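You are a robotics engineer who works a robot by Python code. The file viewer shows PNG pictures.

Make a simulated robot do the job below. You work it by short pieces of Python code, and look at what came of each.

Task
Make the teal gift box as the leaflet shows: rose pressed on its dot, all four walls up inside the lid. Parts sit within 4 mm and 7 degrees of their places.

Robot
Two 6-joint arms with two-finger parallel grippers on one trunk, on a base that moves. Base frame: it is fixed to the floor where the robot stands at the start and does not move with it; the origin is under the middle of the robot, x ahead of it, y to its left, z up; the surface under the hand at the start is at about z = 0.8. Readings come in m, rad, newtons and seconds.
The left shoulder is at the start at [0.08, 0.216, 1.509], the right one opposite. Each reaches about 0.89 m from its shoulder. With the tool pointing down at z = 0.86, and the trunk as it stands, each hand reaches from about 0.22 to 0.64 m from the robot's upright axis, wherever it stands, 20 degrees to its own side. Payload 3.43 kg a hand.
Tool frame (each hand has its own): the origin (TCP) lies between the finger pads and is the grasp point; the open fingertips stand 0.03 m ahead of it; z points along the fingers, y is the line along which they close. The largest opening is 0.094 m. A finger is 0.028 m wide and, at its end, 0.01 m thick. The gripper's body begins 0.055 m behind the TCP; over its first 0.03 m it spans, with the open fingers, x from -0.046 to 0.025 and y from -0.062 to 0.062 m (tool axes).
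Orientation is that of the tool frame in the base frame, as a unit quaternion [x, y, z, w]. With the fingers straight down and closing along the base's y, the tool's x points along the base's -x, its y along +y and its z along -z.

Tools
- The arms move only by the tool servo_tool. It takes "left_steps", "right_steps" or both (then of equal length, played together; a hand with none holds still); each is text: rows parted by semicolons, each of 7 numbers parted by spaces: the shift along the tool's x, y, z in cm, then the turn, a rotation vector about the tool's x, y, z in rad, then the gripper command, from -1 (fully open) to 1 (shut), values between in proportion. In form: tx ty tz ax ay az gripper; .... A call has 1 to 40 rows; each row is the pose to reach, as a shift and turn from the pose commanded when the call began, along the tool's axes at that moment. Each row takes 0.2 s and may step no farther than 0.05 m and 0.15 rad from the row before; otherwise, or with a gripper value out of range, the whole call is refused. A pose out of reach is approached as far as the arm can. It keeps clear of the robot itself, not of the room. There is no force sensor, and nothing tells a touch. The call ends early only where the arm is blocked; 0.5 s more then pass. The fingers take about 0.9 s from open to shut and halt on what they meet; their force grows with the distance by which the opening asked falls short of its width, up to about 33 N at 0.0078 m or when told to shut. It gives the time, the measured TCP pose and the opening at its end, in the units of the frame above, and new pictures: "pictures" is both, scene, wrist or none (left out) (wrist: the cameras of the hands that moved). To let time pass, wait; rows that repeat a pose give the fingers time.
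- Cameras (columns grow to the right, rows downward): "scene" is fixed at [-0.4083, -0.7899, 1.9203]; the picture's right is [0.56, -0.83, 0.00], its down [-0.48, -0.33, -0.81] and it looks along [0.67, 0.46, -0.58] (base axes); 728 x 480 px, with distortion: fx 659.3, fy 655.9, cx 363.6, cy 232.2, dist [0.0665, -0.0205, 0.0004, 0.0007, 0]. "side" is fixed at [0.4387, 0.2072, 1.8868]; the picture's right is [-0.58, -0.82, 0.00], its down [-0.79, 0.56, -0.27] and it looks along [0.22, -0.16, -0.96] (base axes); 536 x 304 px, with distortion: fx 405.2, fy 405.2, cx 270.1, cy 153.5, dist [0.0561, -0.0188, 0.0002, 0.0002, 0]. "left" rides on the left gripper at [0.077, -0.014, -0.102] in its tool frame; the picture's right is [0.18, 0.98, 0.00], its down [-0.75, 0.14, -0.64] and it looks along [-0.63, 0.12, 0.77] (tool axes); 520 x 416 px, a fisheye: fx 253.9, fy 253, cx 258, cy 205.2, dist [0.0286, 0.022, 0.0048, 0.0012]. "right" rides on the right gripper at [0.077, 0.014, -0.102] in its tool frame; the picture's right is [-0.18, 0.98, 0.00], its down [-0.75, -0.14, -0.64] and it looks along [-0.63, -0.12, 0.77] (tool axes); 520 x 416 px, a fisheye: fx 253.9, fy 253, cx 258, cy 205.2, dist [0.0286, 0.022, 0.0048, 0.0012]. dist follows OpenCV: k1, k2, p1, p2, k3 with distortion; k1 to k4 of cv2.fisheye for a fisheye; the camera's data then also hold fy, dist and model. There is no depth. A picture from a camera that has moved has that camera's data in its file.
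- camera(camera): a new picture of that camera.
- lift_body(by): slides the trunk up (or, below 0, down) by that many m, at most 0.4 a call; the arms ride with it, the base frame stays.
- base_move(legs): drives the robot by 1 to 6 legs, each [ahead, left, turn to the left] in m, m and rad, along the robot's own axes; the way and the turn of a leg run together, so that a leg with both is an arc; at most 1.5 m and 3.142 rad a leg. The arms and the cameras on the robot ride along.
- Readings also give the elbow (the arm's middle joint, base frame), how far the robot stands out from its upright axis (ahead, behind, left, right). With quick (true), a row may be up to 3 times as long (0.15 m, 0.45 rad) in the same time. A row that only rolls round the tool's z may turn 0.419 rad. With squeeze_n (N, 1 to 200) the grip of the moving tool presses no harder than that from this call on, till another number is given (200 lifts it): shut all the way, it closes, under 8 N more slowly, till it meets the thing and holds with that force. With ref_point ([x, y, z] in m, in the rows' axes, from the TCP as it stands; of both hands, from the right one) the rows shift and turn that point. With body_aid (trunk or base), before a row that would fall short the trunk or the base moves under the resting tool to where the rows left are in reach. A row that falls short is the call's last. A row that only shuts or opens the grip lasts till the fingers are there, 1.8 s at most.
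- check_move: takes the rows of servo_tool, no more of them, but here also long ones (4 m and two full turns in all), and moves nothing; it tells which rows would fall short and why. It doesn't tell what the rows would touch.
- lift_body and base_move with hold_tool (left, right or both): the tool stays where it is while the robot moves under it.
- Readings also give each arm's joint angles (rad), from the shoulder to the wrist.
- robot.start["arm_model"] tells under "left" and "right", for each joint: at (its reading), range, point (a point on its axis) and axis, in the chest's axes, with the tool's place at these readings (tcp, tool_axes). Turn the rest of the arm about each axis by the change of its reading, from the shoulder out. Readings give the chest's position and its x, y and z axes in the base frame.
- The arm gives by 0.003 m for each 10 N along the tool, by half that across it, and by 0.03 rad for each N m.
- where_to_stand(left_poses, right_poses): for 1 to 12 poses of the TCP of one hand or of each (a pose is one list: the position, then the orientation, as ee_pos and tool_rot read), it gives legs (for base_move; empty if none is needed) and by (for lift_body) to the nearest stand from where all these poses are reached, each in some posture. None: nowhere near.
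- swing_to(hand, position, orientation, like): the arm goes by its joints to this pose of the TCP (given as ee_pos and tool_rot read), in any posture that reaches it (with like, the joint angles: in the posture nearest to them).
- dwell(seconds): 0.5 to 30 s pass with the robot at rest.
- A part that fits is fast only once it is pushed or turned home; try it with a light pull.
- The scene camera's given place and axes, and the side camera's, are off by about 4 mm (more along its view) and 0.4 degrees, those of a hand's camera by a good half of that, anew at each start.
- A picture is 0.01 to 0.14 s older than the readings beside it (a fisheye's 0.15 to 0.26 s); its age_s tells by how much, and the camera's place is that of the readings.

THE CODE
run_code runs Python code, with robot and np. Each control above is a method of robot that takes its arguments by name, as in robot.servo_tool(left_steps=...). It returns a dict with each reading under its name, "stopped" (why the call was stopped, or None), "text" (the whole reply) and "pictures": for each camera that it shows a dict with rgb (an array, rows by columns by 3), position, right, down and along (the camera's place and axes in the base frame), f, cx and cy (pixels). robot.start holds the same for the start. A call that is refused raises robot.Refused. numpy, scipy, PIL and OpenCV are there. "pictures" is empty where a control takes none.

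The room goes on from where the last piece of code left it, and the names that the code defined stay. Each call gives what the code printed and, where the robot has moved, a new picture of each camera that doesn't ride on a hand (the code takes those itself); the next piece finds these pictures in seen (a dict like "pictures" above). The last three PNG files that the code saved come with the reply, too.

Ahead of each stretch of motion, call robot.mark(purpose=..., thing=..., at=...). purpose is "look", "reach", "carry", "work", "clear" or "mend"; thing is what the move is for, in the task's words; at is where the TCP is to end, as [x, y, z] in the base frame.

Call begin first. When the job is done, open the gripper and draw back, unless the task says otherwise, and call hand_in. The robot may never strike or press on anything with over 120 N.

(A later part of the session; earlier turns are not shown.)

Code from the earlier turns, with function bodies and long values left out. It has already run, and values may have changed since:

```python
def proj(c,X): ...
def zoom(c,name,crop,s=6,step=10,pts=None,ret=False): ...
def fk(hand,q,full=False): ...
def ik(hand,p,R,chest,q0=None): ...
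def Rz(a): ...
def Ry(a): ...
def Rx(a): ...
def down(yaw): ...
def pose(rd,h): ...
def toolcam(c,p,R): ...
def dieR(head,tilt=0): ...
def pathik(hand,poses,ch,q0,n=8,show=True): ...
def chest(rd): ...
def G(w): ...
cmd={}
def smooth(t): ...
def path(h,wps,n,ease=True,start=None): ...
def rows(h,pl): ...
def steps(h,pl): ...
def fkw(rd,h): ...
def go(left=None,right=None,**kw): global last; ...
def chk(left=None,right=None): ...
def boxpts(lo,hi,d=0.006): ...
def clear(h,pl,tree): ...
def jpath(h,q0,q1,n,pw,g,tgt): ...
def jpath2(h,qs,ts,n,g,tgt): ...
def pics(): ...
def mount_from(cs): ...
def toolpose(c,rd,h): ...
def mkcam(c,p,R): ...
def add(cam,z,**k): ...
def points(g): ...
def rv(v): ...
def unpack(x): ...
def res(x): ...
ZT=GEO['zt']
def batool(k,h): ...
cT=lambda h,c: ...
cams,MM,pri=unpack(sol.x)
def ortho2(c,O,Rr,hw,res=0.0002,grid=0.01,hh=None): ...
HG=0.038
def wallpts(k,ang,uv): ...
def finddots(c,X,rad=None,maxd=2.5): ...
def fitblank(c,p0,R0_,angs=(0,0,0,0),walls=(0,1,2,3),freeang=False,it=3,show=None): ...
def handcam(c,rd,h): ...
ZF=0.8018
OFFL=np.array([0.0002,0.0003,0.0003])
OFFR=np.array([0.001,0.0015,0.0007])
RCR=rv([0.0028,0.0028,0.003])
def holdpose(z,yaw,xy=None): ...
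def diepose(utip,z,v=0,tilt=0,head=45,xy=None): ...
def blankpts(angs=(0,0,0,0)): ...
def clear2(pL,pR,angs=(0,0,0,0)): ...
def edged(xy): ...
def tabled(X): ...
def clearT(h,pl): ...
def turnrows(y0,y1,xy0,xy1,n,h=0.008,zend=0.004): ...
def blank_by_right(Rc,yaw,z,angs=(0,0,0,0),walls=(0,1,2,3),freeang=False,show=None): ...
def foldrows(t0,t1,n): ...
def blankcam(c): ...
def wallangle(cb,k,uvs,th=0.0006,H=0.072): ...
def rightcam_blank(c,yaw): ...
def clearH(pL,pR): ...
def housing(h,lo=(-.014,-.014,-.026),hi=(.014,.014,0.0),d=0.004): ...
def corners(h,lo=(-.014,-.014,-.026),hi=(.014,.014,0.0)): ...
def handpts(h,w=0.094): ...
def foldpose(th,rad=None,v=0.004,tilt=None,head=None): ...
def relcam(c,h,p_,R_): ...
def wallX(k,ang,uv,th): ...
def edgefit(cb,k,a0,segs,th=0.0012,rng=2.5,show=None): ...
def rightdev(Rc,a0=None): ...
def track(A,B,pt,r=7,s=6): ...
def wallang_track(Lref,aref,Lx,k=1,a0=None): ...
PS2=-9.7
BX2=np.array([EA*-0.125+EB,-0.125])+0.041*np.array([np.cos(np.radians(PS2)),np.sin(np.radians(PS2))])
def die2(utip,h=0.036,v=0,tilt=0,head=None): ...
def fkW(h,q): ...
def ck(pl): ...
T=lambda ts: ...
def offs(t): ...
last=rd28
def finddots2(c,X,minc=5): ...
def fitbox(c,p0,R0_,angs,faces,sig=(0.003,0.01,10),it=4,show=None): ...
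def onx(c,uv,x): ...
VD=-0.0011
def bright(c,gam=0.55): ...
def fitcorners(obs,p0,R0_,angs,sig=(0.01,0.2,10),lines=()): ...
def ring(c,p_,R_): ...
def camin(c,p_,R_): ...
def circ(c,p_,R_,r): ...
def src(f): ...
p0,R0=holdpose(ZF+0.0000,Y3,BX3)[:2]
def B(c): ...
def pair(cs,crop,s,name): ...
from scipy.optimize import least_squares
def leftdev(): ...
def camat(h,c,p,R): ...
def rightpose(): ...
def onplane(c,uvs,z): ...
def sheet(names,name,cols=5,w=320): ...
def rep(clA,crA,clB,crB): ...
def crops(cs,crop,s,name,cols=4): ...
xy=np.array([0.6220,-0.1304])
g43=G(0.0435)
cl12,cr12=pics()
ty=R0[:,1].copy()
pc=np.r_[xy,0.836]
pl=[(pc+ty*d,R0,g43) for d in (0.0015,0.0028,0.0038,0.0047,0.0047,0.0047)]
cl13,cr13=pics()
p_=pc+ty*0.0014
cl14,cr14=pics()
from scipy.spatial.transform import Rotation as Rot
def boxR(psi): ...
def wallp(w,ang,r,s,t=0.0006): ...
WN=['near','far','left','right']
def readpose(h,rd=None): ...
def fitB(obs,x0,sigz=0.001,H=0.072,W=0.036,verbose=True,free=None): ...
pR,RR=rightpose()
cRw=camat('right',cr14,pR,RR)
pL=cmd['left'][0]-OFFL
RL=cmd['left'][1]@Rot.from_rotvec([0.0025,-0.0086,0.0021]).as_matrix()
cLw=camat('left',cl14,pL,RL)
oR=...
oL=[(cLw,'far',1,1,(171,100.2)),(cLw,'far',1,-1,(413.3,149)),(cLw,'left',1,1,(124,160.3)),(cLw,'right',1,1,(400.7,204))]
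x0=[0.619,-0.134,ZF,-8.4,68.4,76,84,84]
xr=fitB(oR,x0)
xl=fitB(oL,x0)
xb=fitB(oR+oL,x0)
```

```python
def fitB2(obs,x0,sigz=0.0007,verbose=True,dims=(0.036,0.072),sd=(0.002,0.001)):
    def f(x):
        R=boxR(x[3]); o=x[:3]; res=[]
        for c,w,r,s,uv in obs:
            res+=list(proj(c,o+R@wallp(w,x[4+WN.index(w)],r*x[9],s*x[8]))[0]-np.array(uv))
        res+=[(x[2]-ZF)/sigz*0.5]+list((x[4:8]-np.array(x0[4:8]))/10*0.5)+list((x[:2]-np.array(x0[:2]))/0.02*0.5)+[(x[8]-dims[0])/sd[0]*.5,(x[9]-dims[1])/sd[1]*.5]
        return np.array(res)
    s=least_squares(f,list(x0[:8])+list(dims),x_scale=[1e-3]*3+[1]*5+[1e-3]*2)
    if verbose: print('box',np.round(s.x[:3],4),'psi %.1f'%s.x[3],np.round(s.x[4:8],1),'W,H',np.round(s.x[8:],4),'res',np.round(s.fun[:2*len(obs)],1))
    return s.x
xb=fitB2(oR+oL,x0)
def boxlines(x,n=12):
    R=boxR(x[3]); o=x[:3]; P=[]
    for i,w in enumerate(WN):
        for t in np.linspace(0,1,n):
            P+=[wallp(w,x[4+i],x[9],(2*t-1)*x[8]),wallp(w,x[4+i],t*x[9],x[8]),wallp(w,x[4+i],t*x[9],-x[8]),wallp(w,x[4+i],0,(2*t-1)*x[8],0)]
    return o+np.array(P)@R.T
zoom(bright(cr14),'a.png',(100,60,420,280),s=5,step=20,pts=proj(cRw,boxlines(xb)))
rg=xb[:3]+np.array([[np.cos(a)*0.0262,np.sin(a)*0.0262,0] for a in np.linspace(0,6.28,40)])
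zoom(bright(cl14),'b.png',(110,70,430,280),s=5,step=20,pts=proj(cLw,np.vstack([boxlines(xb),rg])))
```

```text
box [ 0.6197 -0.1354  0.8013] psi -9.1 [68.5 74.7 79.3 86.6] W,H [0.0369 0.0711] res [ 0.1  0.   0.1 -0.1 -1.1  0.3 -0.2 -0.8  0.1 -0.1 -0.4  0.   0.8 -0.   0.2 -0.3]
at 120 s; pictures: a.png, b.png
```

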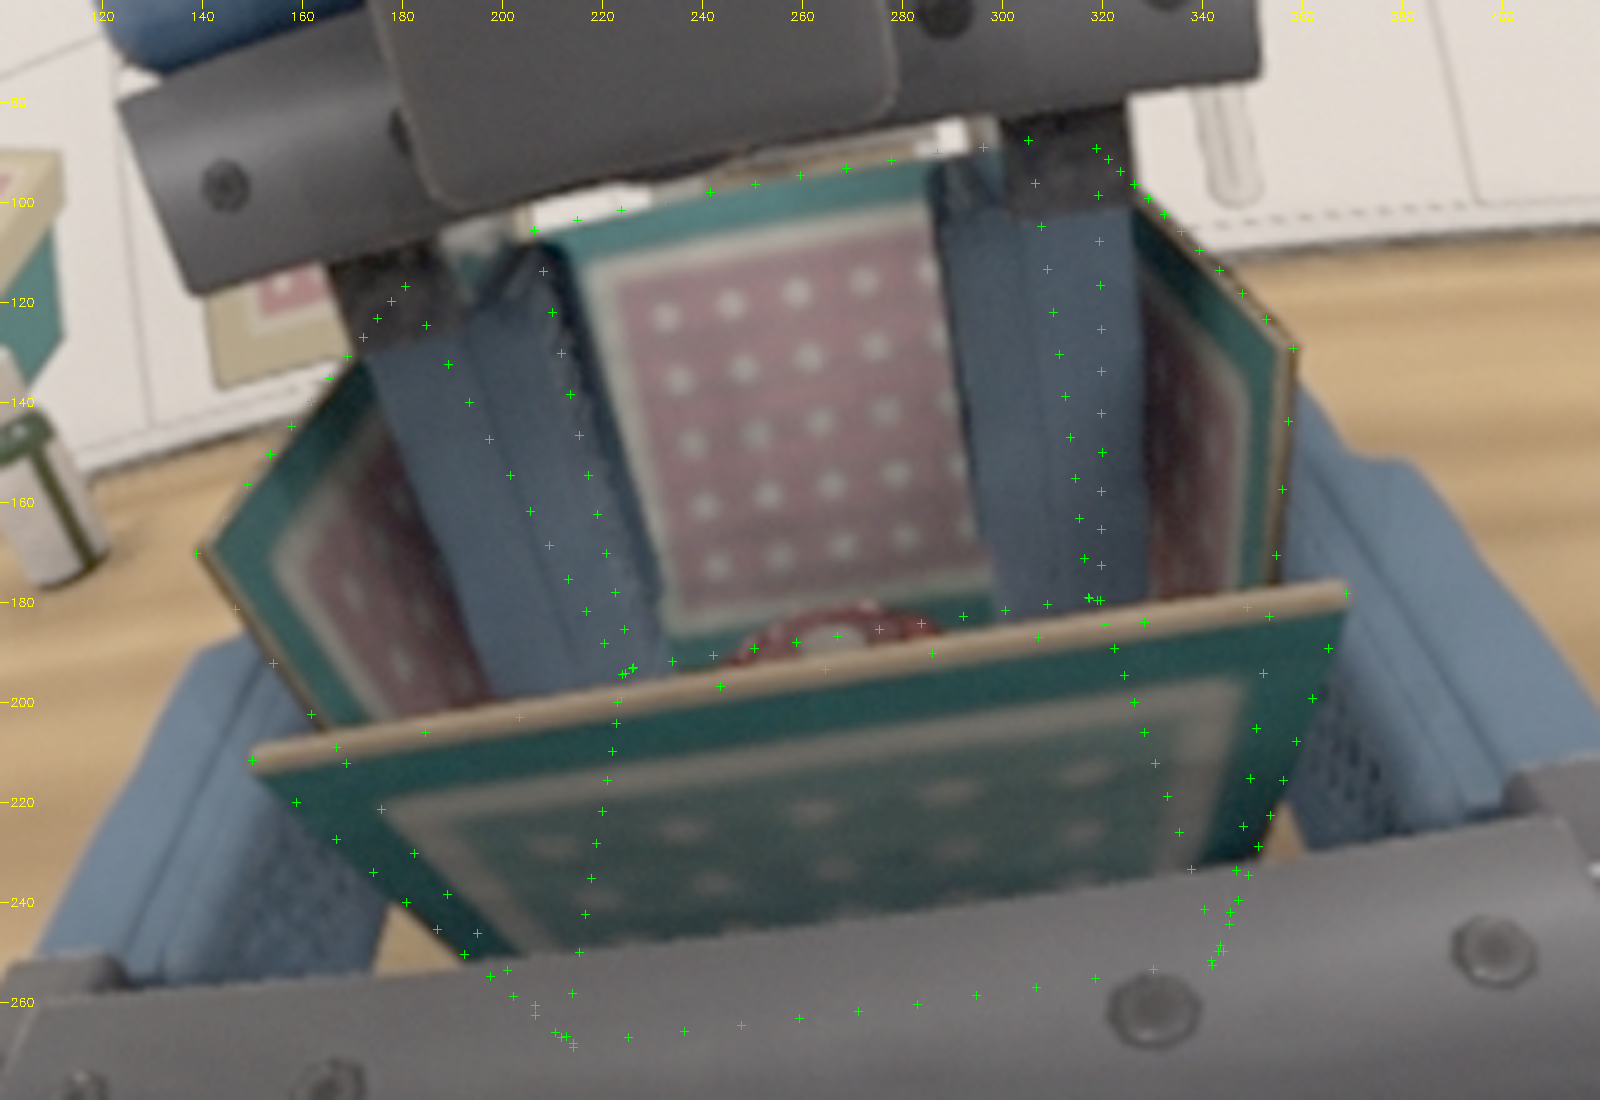

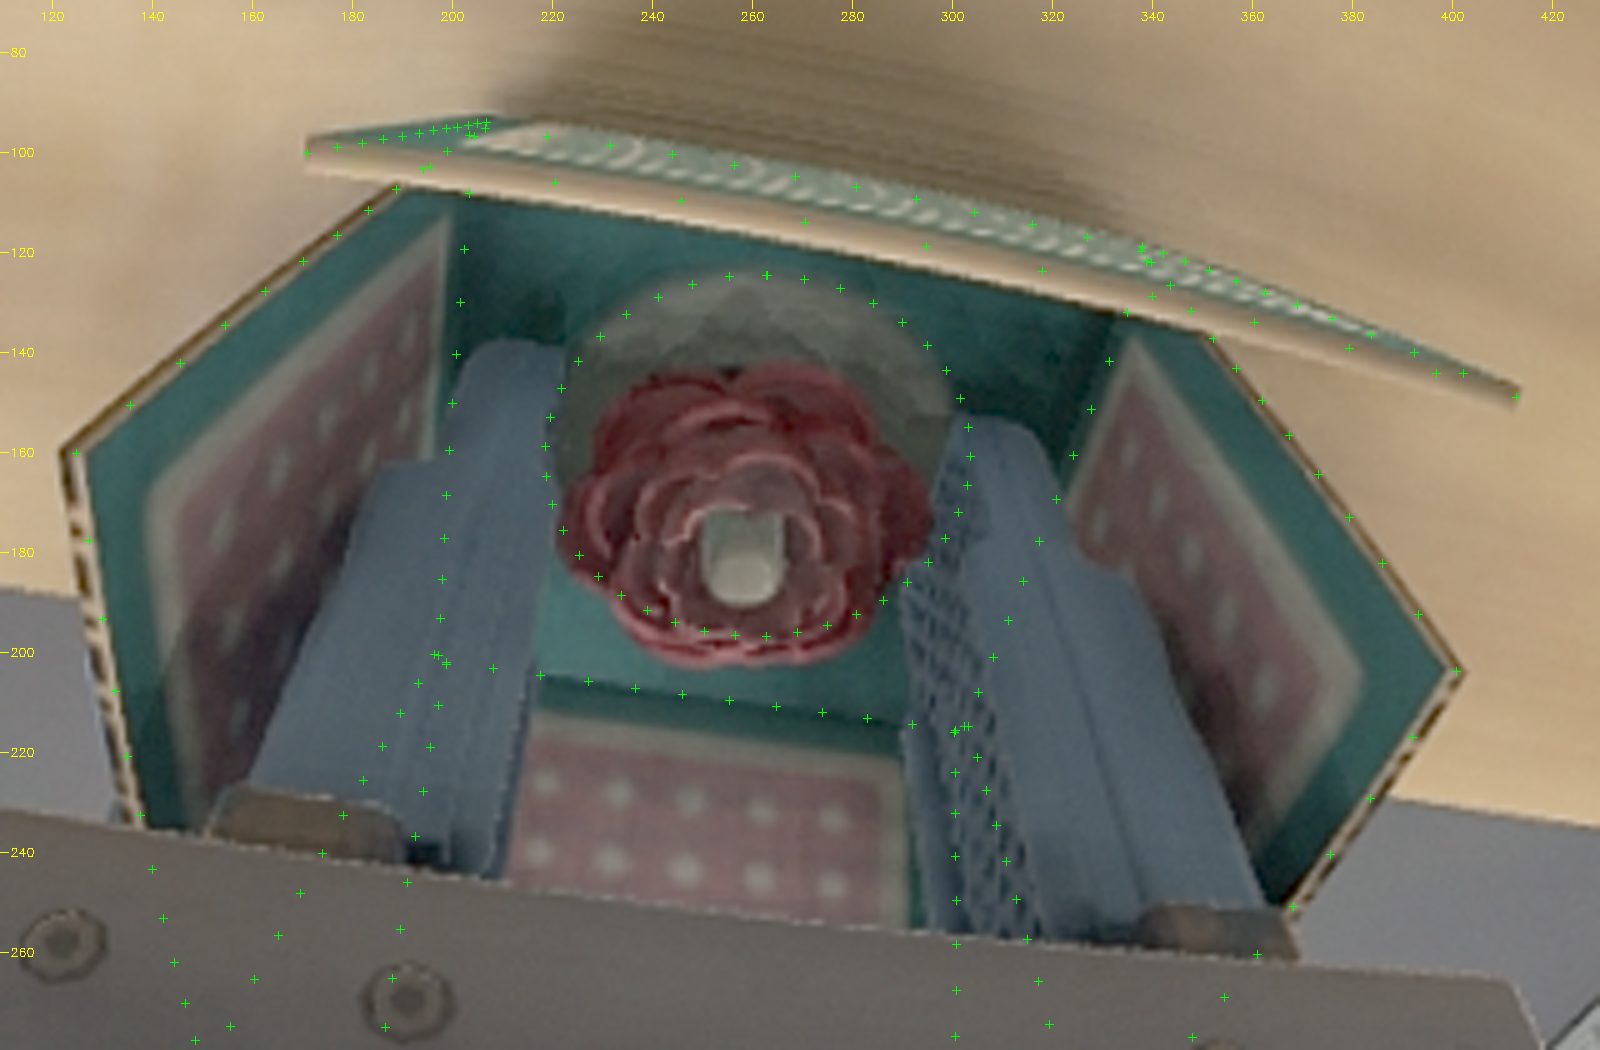

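```python
print(die2(0.004,v=VD,tilt=-2.5)[0],cmd['right'][0])
BX2_old,PS2_old=np.array(BX2).copy(),PS2
BX2=np.array([0.6197,-0.1356]); PS2=-9.1
def inbox(p,o=None,psi=None):
    o=np.r_[BX2,ZF] if o is None else o
    return boxR(PS2 if psi is None else psi).T@(np.array(p)-o)
pR,RR=rightpose(); print('tip now',inbox(pR+RR[:,2]*0.03),'palm',inbox(pR-RR[:,2]*0.055))
pt,Rt=die2(0.043,tilt=2.0)[:2]
pt_=pt-OFFR; Rt_=Rt@RCR.T
print('tip then',inbox(pt_+Rt_[:,2]*0.03),'palm',inbox(pt_-Rt_[:,2]*0.055),'palm top',inbox(pt_-Rt_[:,2]*0.055+Rt_[:,0]*0.025),'bump',inbox(pt_-Rt_[:,2]*0.064-Rt_[:,0]*0.046))
print('edge dist of bump',[edged((pt_-Rt_[:,2]*0.064-Rt_[:,0]*0.046+Rt_[:,1]*s)[:2]) for s in (-0.022,0.022)], 'box centre',edged(BX2))
ppin=np.r_[cmd['left'][0][:2],0.8286]
plR=path('right',[(1,pt,Rt,-1.0)],8)
print(ck(plR))
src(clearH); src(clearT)
try: print('hands',clearH((ppin+[0,0,0.0035],R0),(die2(0.047,tilt=2.0)[0],Rt)))
except Exception as e: print(e)
try: print('table',clearT('right',[(die2(0.047,tilt=2.0)[0],Rt,-1)]))
except Exception as e: print(e)
```

```text
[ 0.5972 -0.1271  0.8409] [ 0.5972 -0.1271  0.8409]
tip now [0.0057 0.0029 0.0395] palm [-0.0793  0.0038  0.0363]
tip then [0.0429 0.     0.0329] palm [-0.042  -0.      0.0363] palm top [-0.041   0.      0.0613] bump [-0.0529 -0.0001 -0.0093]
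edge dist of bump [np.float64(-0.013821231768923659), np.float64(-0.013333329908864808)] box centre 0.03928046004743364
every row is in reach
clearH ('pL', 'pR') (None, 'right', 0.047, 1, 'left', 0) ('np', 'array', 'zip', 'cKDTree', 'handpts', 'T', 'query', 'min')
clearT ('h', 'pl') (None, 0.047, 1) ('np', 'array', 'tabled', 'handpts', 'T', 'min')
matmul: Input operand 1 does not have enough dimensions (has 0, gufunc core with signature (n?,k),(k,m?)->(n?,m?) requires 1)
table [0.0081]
at 120 s; pictures: scene, side
```

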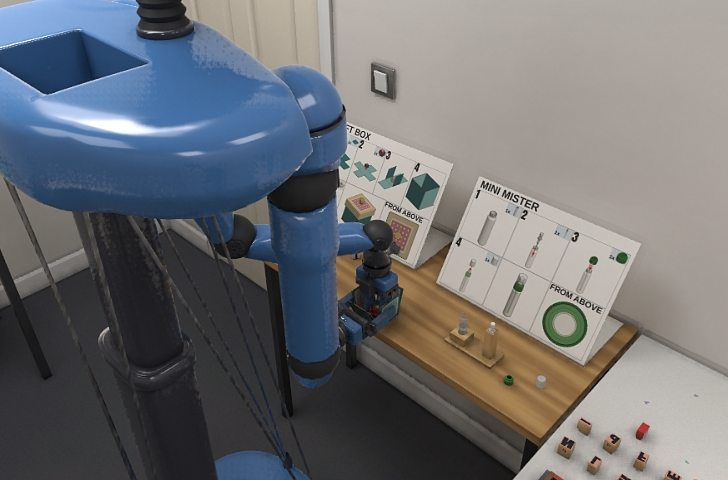

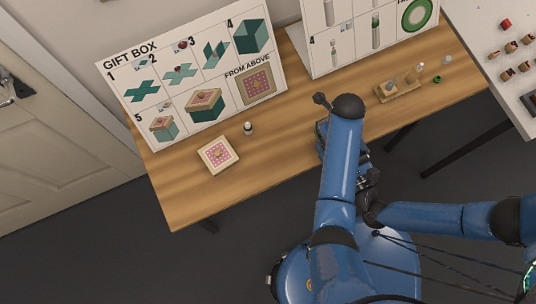

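```python
print('hands',clearH([(ppin+[0,0,0.0035],R0,g43)],[(die2(0.047,tilt=2.0)[0],Rt,-1)]))
from scipy.spatial import cKDTree
PL=(ppin+[0,0,0.0035])+handpts('left',0.044)@R0.T
PR=die2(0.047,tilt=2.0)[0]+handpts('right',0.094)@Rt.T
d,i=cKDTree(PL).query(PR); j=d.argmin(); print(d.min(),inbox(PR[j]),inbox(PL[i[j]]))
hiR=PR[:,2]>ZF+0.075; d2,i2=cKDTree(PL).query(PR[hiR]); j=d2.argmin(); print('camera part',d2.min(),inbox(PR[hiR][j]),inbox(PL[i2[j]]))
```

```text
hands [0.0076]
0.0073063348993379325 [-0.0135  0.0485  0.0501] [-0.0124  0.0413  0.0501]
camera part 0.03004176874577761 [-0.0732 -0.0083  0.1246] [-0.0432 -0.009   0.1231]
at 120 s; pictures: none, as the robot has not moved
```

```python
pt,Rt=die2(0.044,tilt=2.0)[:2]
robot.mark(purpose='work',thing='near wall up',at=[float(x) for x in pt])
plR=[tuple(cmd['right'])]*3+path('right',[(1,pt,Rt,-1.0)],8)+[(pt,Rt,-1.0)]*2
xyL=cmd['left'][0][:2].copy()
plL=[(np.r_[xyL,z],R0,g43) for z in (0.8325,0.830,0.8286)]+[(np.r_[xyL,0.8286],R0,g43)]*10
r=go(left=plL,right=plR)
cl15,cr15=pics()
print('L pearl',track(cl14,cl15,(258,183),r=8,s=8))
zoom(bright(cr15),'a.png',(40,20,480,330),s=3.8,step=20)
zoom(bright(cl15),'b.png',(100,70,440,280),s=5,step=20)
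```

```text
t 123.0 stopped None
left cmd [ 0.6218 -0.1318  0.8286] read [ 0.6216 -0.1329  0.8313] rot err [ 0.0063 -0.0109  0.004 ] w 0.0438
right cmd [ 0.6345 -0.1363  0.8366] read [ 0.634  -0.1349  0.8366] rot err [-0.0028 -0.0037 -0.0027] w 0.0939
L pearl [-1.25  4.15]
at 123 s; pictures: scene, side, a.png, b.png
```

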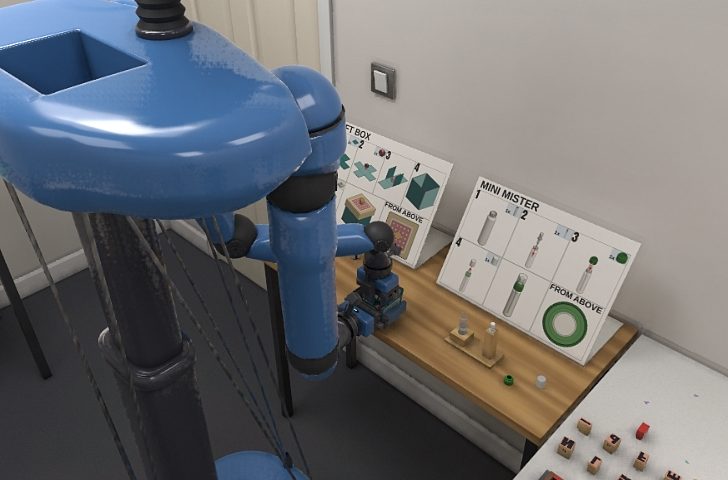

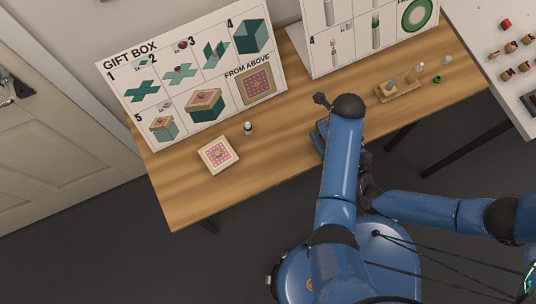

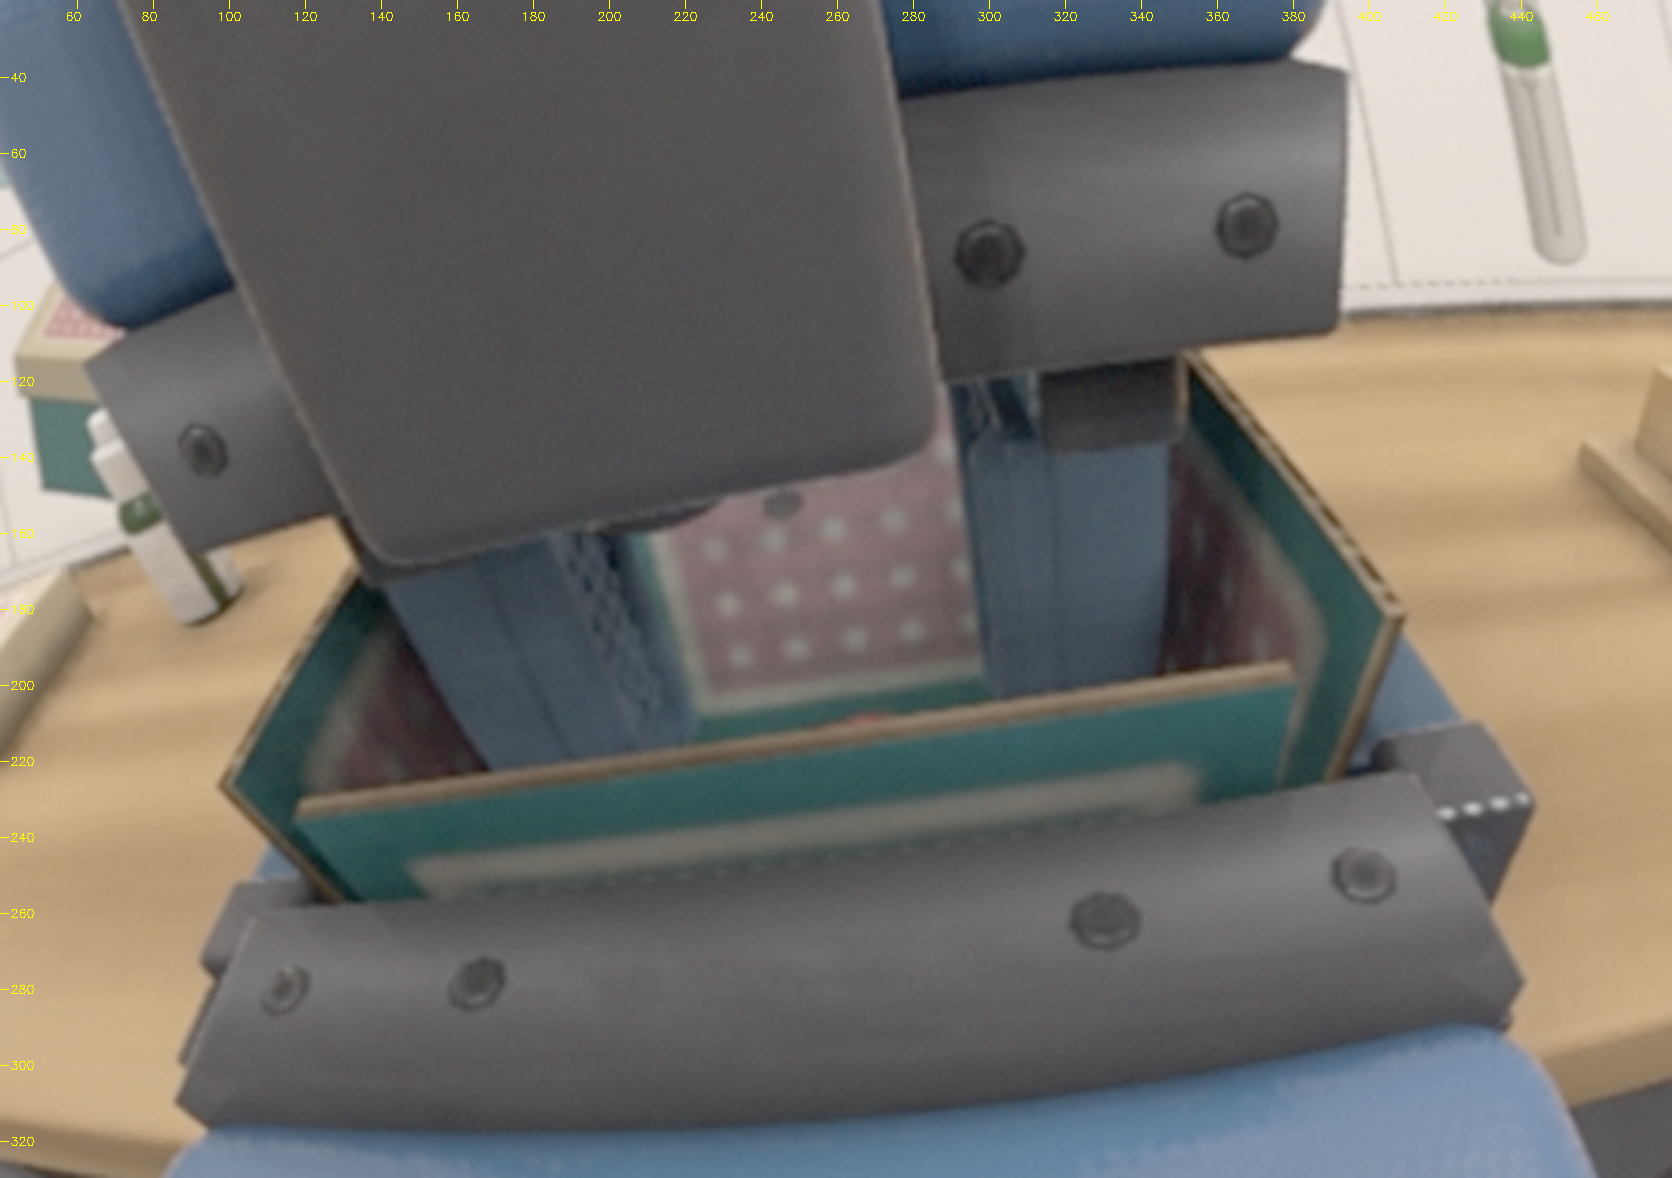

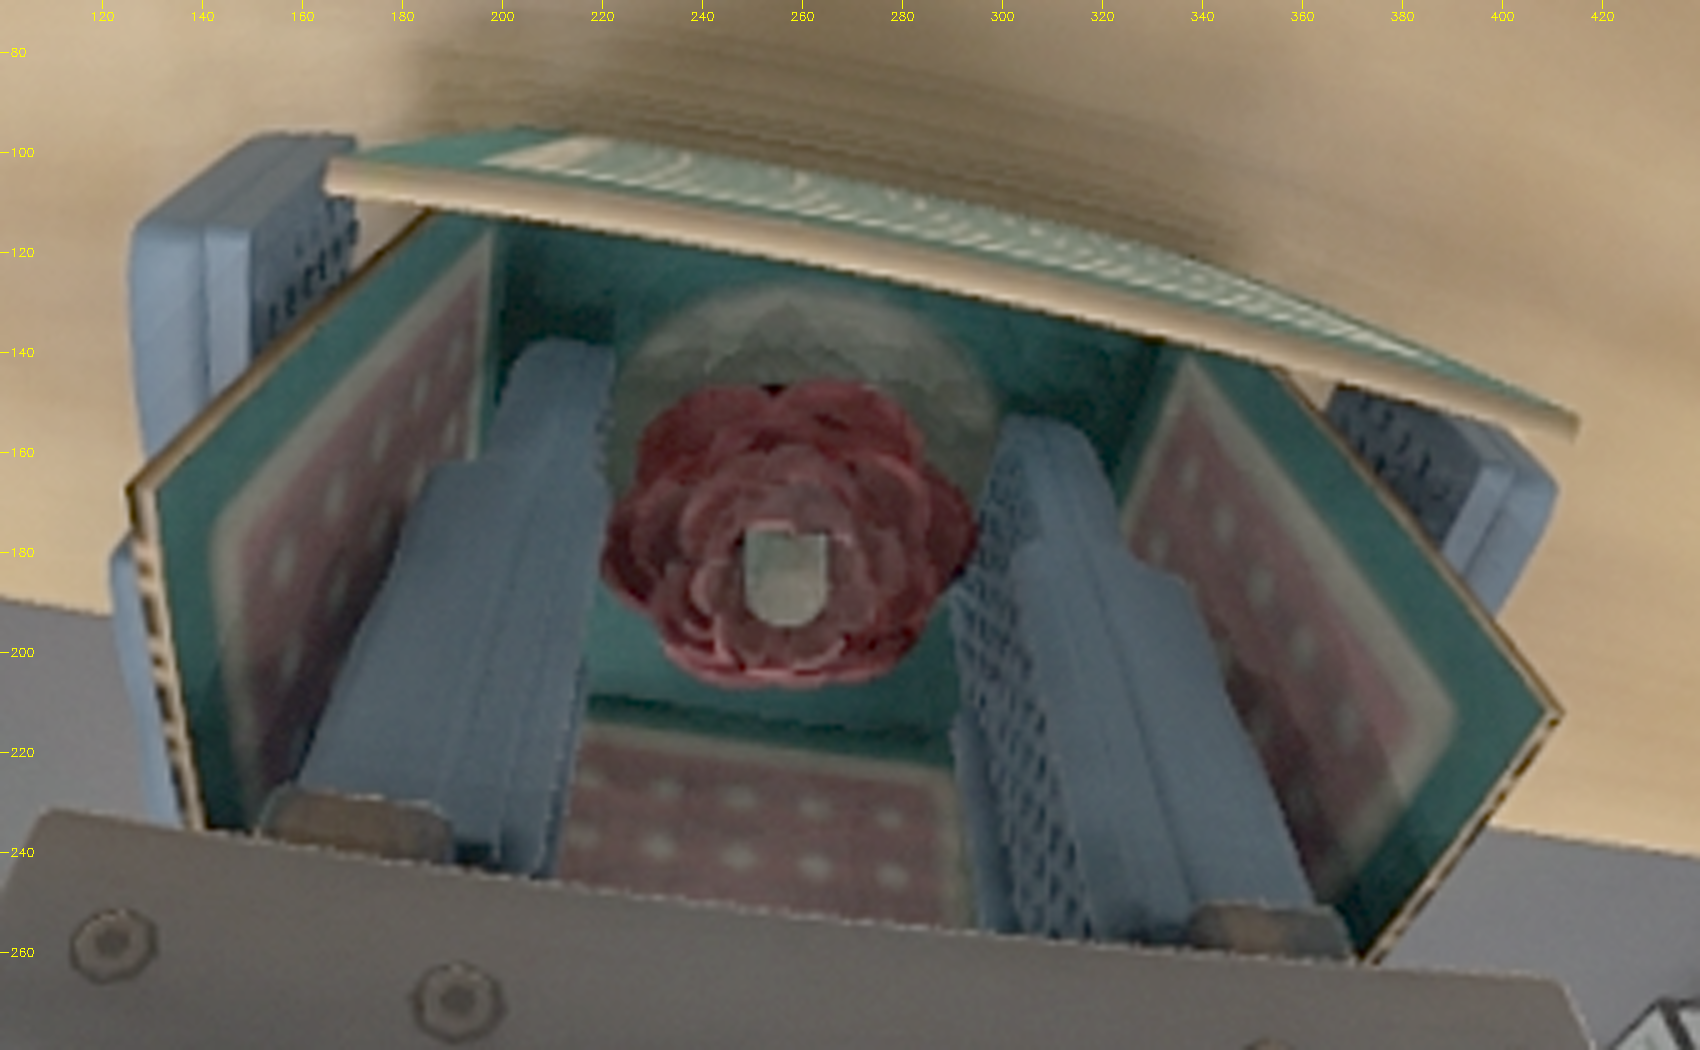

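```python
def poseof(h,roterr=None,usecmd=True):
    p,R=readpose(h)
    return p,R
pR=cmd['right'][0]-OFFR; RR=cmd['right'][1]@RCR.T
pLr,RLr=readpose('left'); pRr,RRr=readpose('right')
pL=np.r_[cmd['left'][0][:2]-OFFL[:2],0.8318]; RL=RLr
cRw=camat('right',cr15,pR,RRr); cLw=camat('left',cl15,pL,RL)
oR=[(cRw,'near',1,1,(117.7,232.3)),(cRw,'near',1,-1,(379.5,196.5)),(cRw,'left',1,-1,(99,225.5)),(cRw,'right',1,-1,(407.5,181.7))]
oL=[(cLw,'far',1,1,(164.7,104.7)),(cLw,'far',1,-1,(415.3,154.7)),(cLw,'left',1,1,(127.7,167.5)),(cLw,'right',1,1,(410,212.3))]
DIM=(0.0369,0.0711)
x0=[0.6197,-0.1354,ZF,-9.1,88,75,83,83]
xr=fitB2(oR,x0,dims=DIM,sd=(1e-5,1e-5)); xl=fitB2(oL,x0,dims=DIM,sd=(1e-5,1e-5)); xb=fitB2(oR+oL,x0,dims=DIM,sd=(0.0005,0.0005))
for x in (xr,xb):
    print('centre in right tool',RRr.T@(x[:3]-pR),'near top in right tool',RRr.T@(x[:3]+boxR(x[3])@wallp('near',x[4],x[9],0,0.0012)-pR), 'at 60mm',RRr.T@(x[:3]+boxR(x[3])@wallp('near',x[4],0.06,0,0.0012)-pR))
print('right heading',np.degrees(np.arctan2(RRr[1,2],RRr[0,2])),'tilt',np.degrees(np.arcsin(-RRr[2,2])),'roll',np.degrees(np.arcsin(RRr[2,1])))
zoom(bright(cr15),'a.png',(70,100,450,300),s=4.4,step=20,pts=proj(cRw,boxlines(xb)))
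```

```text
box [ 0.6215 -0.1361  0.8011] psi -9.2 [87.5 75.  82.6 82.9] W,H [0.0369 0.0711] res [-0.1 -0.1  0.1  0.1  0.   0.1 -0.  -0.1]
box [ 0.619  -0.1344  0.8015] psi -8.9 [88.  74.9 82.2 83.6] W,H [0.0369 0.0711] res [ 0.  -0.4 -0.1  0.5 -0.1  0.4  0.  -0.5]
box [ 0.6201 -0.1353  0.8017] psi -8.4 [88.1 75.7 82.7 83.5] W,H [0.0363 0.0711] res [-1.4  1.3 -1.6 -1.  -2.9  2.5 -1.6 -1.   2.1  0.8  0.5 -0.6  2.3  0.9  2.7 -2.1]
centre in right tool [-0.0351  0.0002 -0.0109] near top in right tool [ 0.0344  0.0001 -0.0556] at 60mm [ 0.0233  0.0001 -0.0548]
centre in right tool [-0.0346 -0.0004 -0.0125] near top in right tool [ 0.035   0.0001 -0.0564] at 60mm [ 0.0239  0.0001 -0.0556]
right heading -9.083107816655483 tilt 1.950906662655726 roll -0.007558417166356943
at 123 s; pictures: a.png
```

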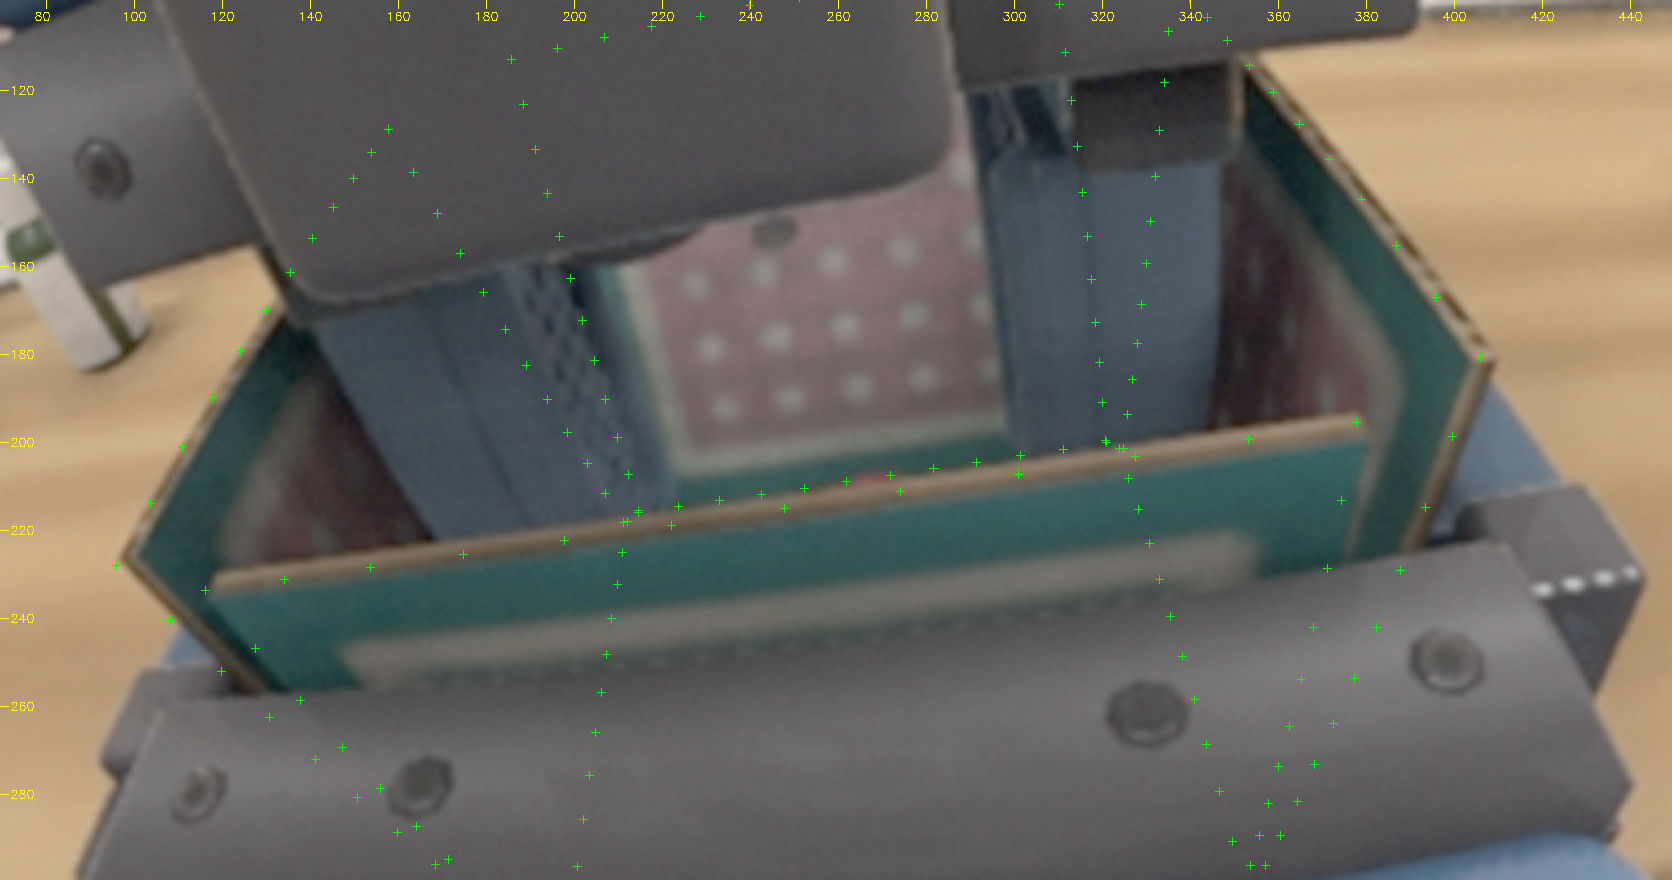

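```python
pt,Rt=die2(0.0470,tilt=2.0)[:2]
robot.mark(purpose='work',thing='near and side walls up',at=[float(x) for x in pt])
g83=G(0.083)
pl=path('right',[(1,pt,Rt,g83)],3)+[(pt,Rt,g83)]*4
r=go(right=pl,squeeze_n=1)
cl16,cr16=pics()
zoom(bright(cr16),'a.png',(70,100,450,300),s=4.4,step=20)
zoom(bright(cl16),'b.png',(100,70,440,280),s=5,step=20)
```

```text
t 124.7 stopped None
right cmd [ 0.6375 -0.1368  0.8366] read [ 0.6369 -0.1362  0.8361] rot err [-0.0009  0.0033 -0.0042] w 0.0845
at 125 s; pictures: scene, side, a.png, b.png
```

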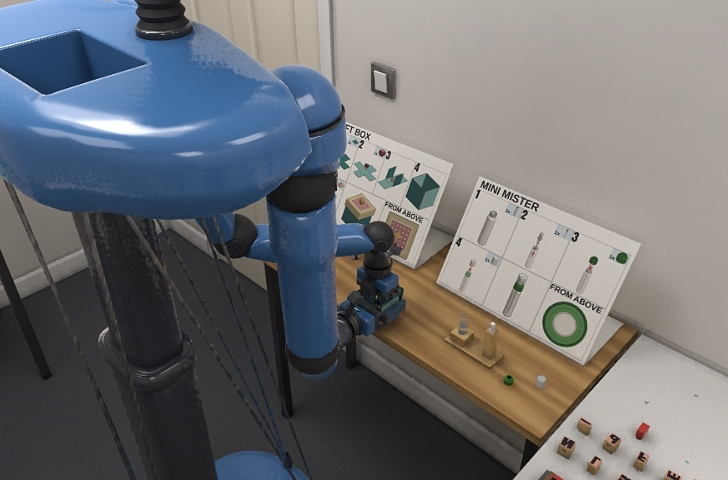

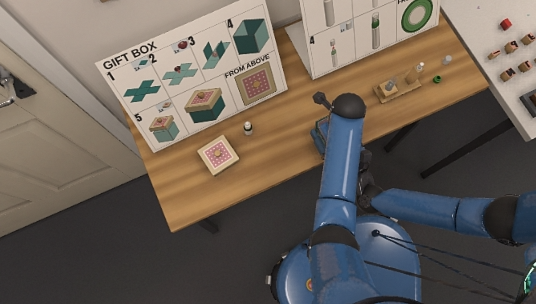

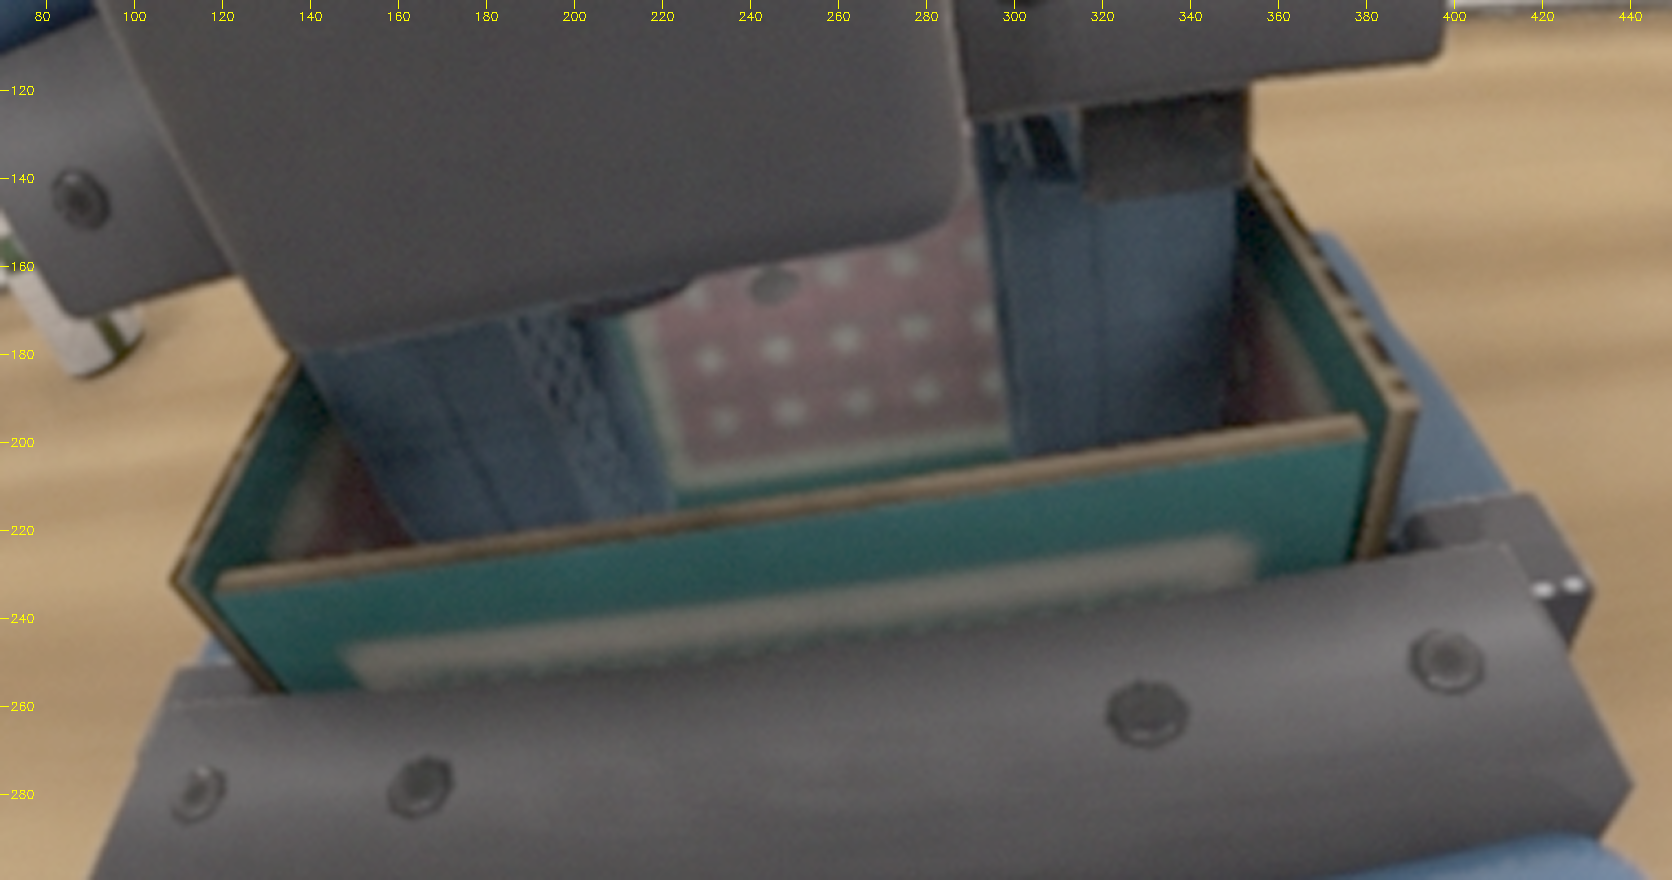

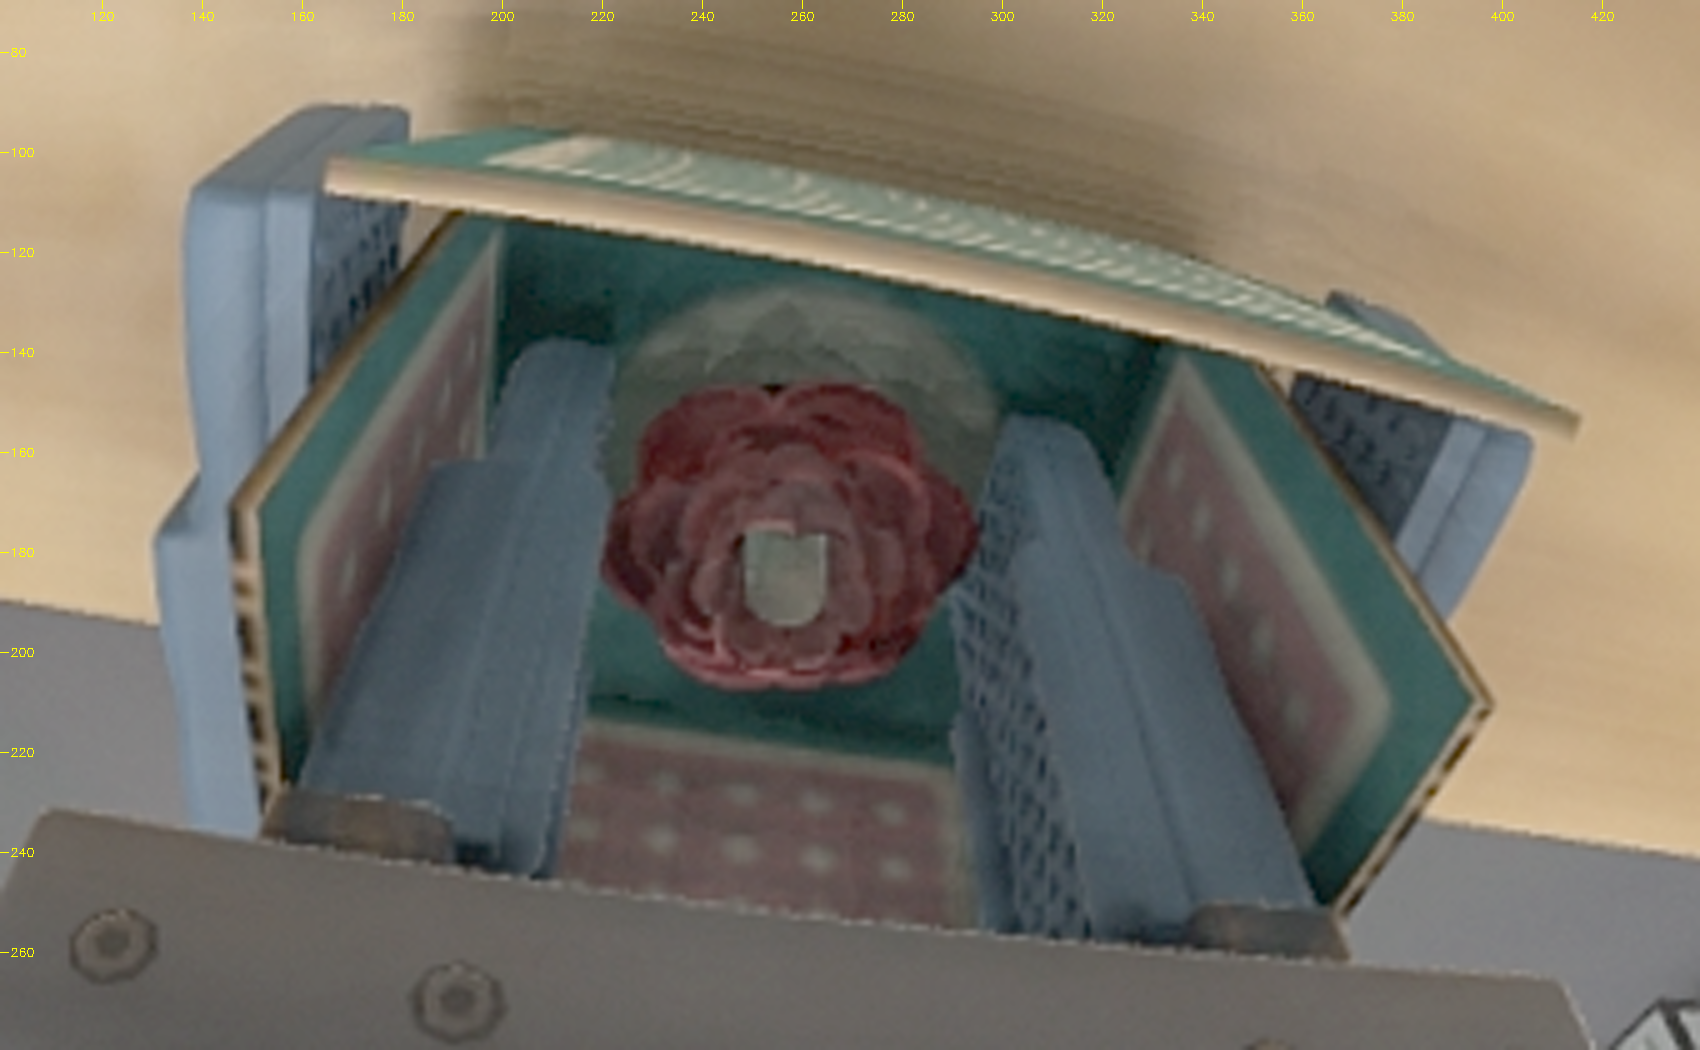

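```python
rd=robot.camera(camera='right'); print({k:rd[k] for k in rd if k in ('time','right_grip_width','left_ee_pos','right_ee_pos')})
pR=cmd['right'][0]-OFFR; RRr=readpose('right')[1]
cRw=camat('right',cr16,pR,RRr)
oR=[(cRw,'near',1,1,(118.5,231.7)),(cRw,'near',1,-1,(379.2,196.6)),(cRw,'left',1,-1,(110.3,231.3)),(cRw,'right',1,-1,(388.3,190.3))]
xr=fitB2(oR,[0.6205,-0.1354,ZF,-9.1,90,75,87,87],dims=DIM,sd=(1e-5,1e-5))
print('centre in right tool',RRr.T@(xr[:3]-pR))
print('right heading',np.degrees(np.arctan2(RRr[1,2],RRr[0,2])),'tilt',np.degrees(np.arcsin(-RRr[2,2])),'roll',np.degrees(np.arcsin(RRr[2,1])))
Dn=dict(cams['D']); Dn['rgb']=robot.camera(camera='side')['pictures']['side']['rgb']
LID=np.array([0.7694,0.1532]); LY=-0.9
sq=np.array([[a*0.04175,b*0.04175,0] for a,b in ((1,1),(1,-1),(-1,-1),(-1,1))])@boxR(LY).T+np.r_[LID,ZT+0.022]
zoom(Dn,'a.png',(185,110,265,185),s=14,step=10,pts=proj(Dn,np.vstack([sq,np.r_[LID,ZT+0.04]])))
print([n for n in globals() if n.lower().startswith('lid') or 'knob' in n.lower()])
```

```text
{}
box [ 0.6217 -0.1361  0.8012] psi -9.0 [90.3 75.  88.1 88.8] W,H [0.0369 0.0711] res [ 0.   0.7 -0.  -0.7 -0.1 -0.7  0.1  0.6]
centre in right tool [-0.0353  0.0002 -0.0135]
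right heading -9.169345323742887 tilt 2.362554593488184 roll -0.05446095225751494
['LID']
at 125 s; pictures: a.png
```

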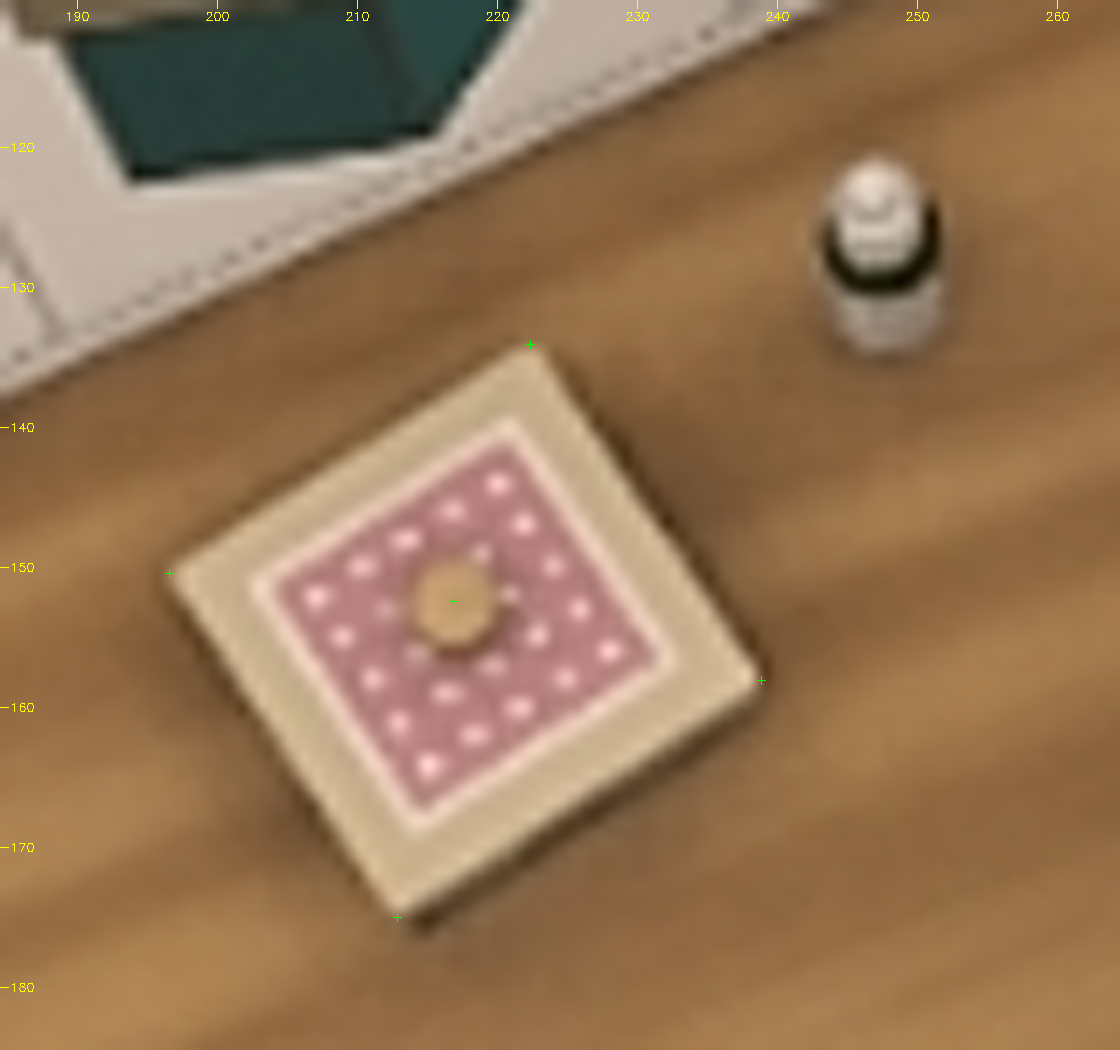

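```python
def toolR(head,tilt=0):
    "left tool, camera on the far side; tilt>0: far side of what it holds goes down"
    return boxR(head)@Rot.from_euler('y',tilt,degrees=True).as_matrix()@np.diag([1.,-1,-1])
BO=np.array([0.6207,-0.1357,ZF]); PSB=-9.05
def W_(u,v,z): return BO+boxR(PSB)@np.array([u,v,z])
pg=np.r_[LID,ZT+0.022+0.032]
def ckl(pl): return robot.check_move(left_steps=rows('left',pl))['text']
p0=cmd['left'][0]
for nm,pl in {
 'lid':[(p0+[0,0,0.1],R0,0),(pg+[-0.02,-0.03,0.06],toolR(LY),0),(pg,toolR(LY),0),(pg+[-0.03,-0.01,0.07],toolR(LY),0)],
 'hook10':[(p0+[0,0,0.12],R0,0),(W_(0.036,0,0.142),toolR(PSB,10),0),(W_(0.032,0,0.123),toolR(PSB,10),0),(W_(0.010,0,0.123),toolR(PSB,10),0),(W_(0,0,0.117),toolR(PSB,0),0)],
 'hook12':[(p0+[0,0,0.12],R0,0),(W_(0.036,0,0.150),toolR(PSB,12),0),(W_(0.032,0,0.125),toolR(PSB,12),0),(W_(0.010,0,0.125),toolR(PSB,12),0)],
 'carry':[(p0+[0,0,0.12],R0,0),(np.array([0.70,0.05,0.945]),toolR(-5,0),0),(np.array([0.68,-0.03,0.95]),toolR(-5,4),0)]}.items():
    print(nm,ckl(pl))
print([ (j['range']) for j in robot.start['arm_model']['left']['joints']] if 'joints' in robot.start['arm_model']['left'] else robot.start['arm_model']['left'])
```

```text
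lid left hand would fall short: row 3, 4 (row 3: joint 6 at its end (1 is at the shoulder); short by 0.07 m and 0.017 rad; no clear posture reaches the last pose from here; it does with the base 0.071 m ahead and 0.071 to the left; it does with the tool turned by [0.262, 0.0, 0.0] rad about the base axes; with body_aid the robot looks for a place from which the rows are in reach)
hook10 every row is in reach
hook12 every row is in reach
carry every row is in reach
{'at': [0.80407, 0.49288, 0.0, 1.44409, 0.0, -1.93697, -0.8039], 'range': [[-1.8675, 1.8675], [-1.15192, 2.16421], [0.0, 0.0], [0.03491, 2.56563], [-2.86234, 2.86234], [-2.00713, 2.00713], [-3.00197, 3.00197]], 'point': [[0.0796, 0.2155, 0.1021], [0.0796, 0.2155, 0.0002], [0.1154, 0.2526, -0.0955], [0.2213, 0.3625, -0.3015], [0.2964, 0.4404, -0.2996], [0.4362, 0.5856, -0.2223], [0.4363, 0.5856, -0.2923]], 'axis': [[-0.0002, -0.0001, 1.0], [0.7201, -0.6938, 0.0001], [0.0, 0.0, 0.0], [0.7201, -0.6938, 0.0001], [-0.6478, -0.6724, -0.3582], [0.7201, -0.6938, 0.0001], [-0.0002, -0.0001, 1.0]], 'slides': [False, False, False, False, False, False, False], 'tcp': [0.4363, 0.5856, -0.4273], 'tool_axes': [[-1.0, -0.0001, -0.0002], [-0.0001, 1.0, 0.0001], [0.0002, 0.0001, -1.0]]}
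at 125 s; pictures: scene, side
```

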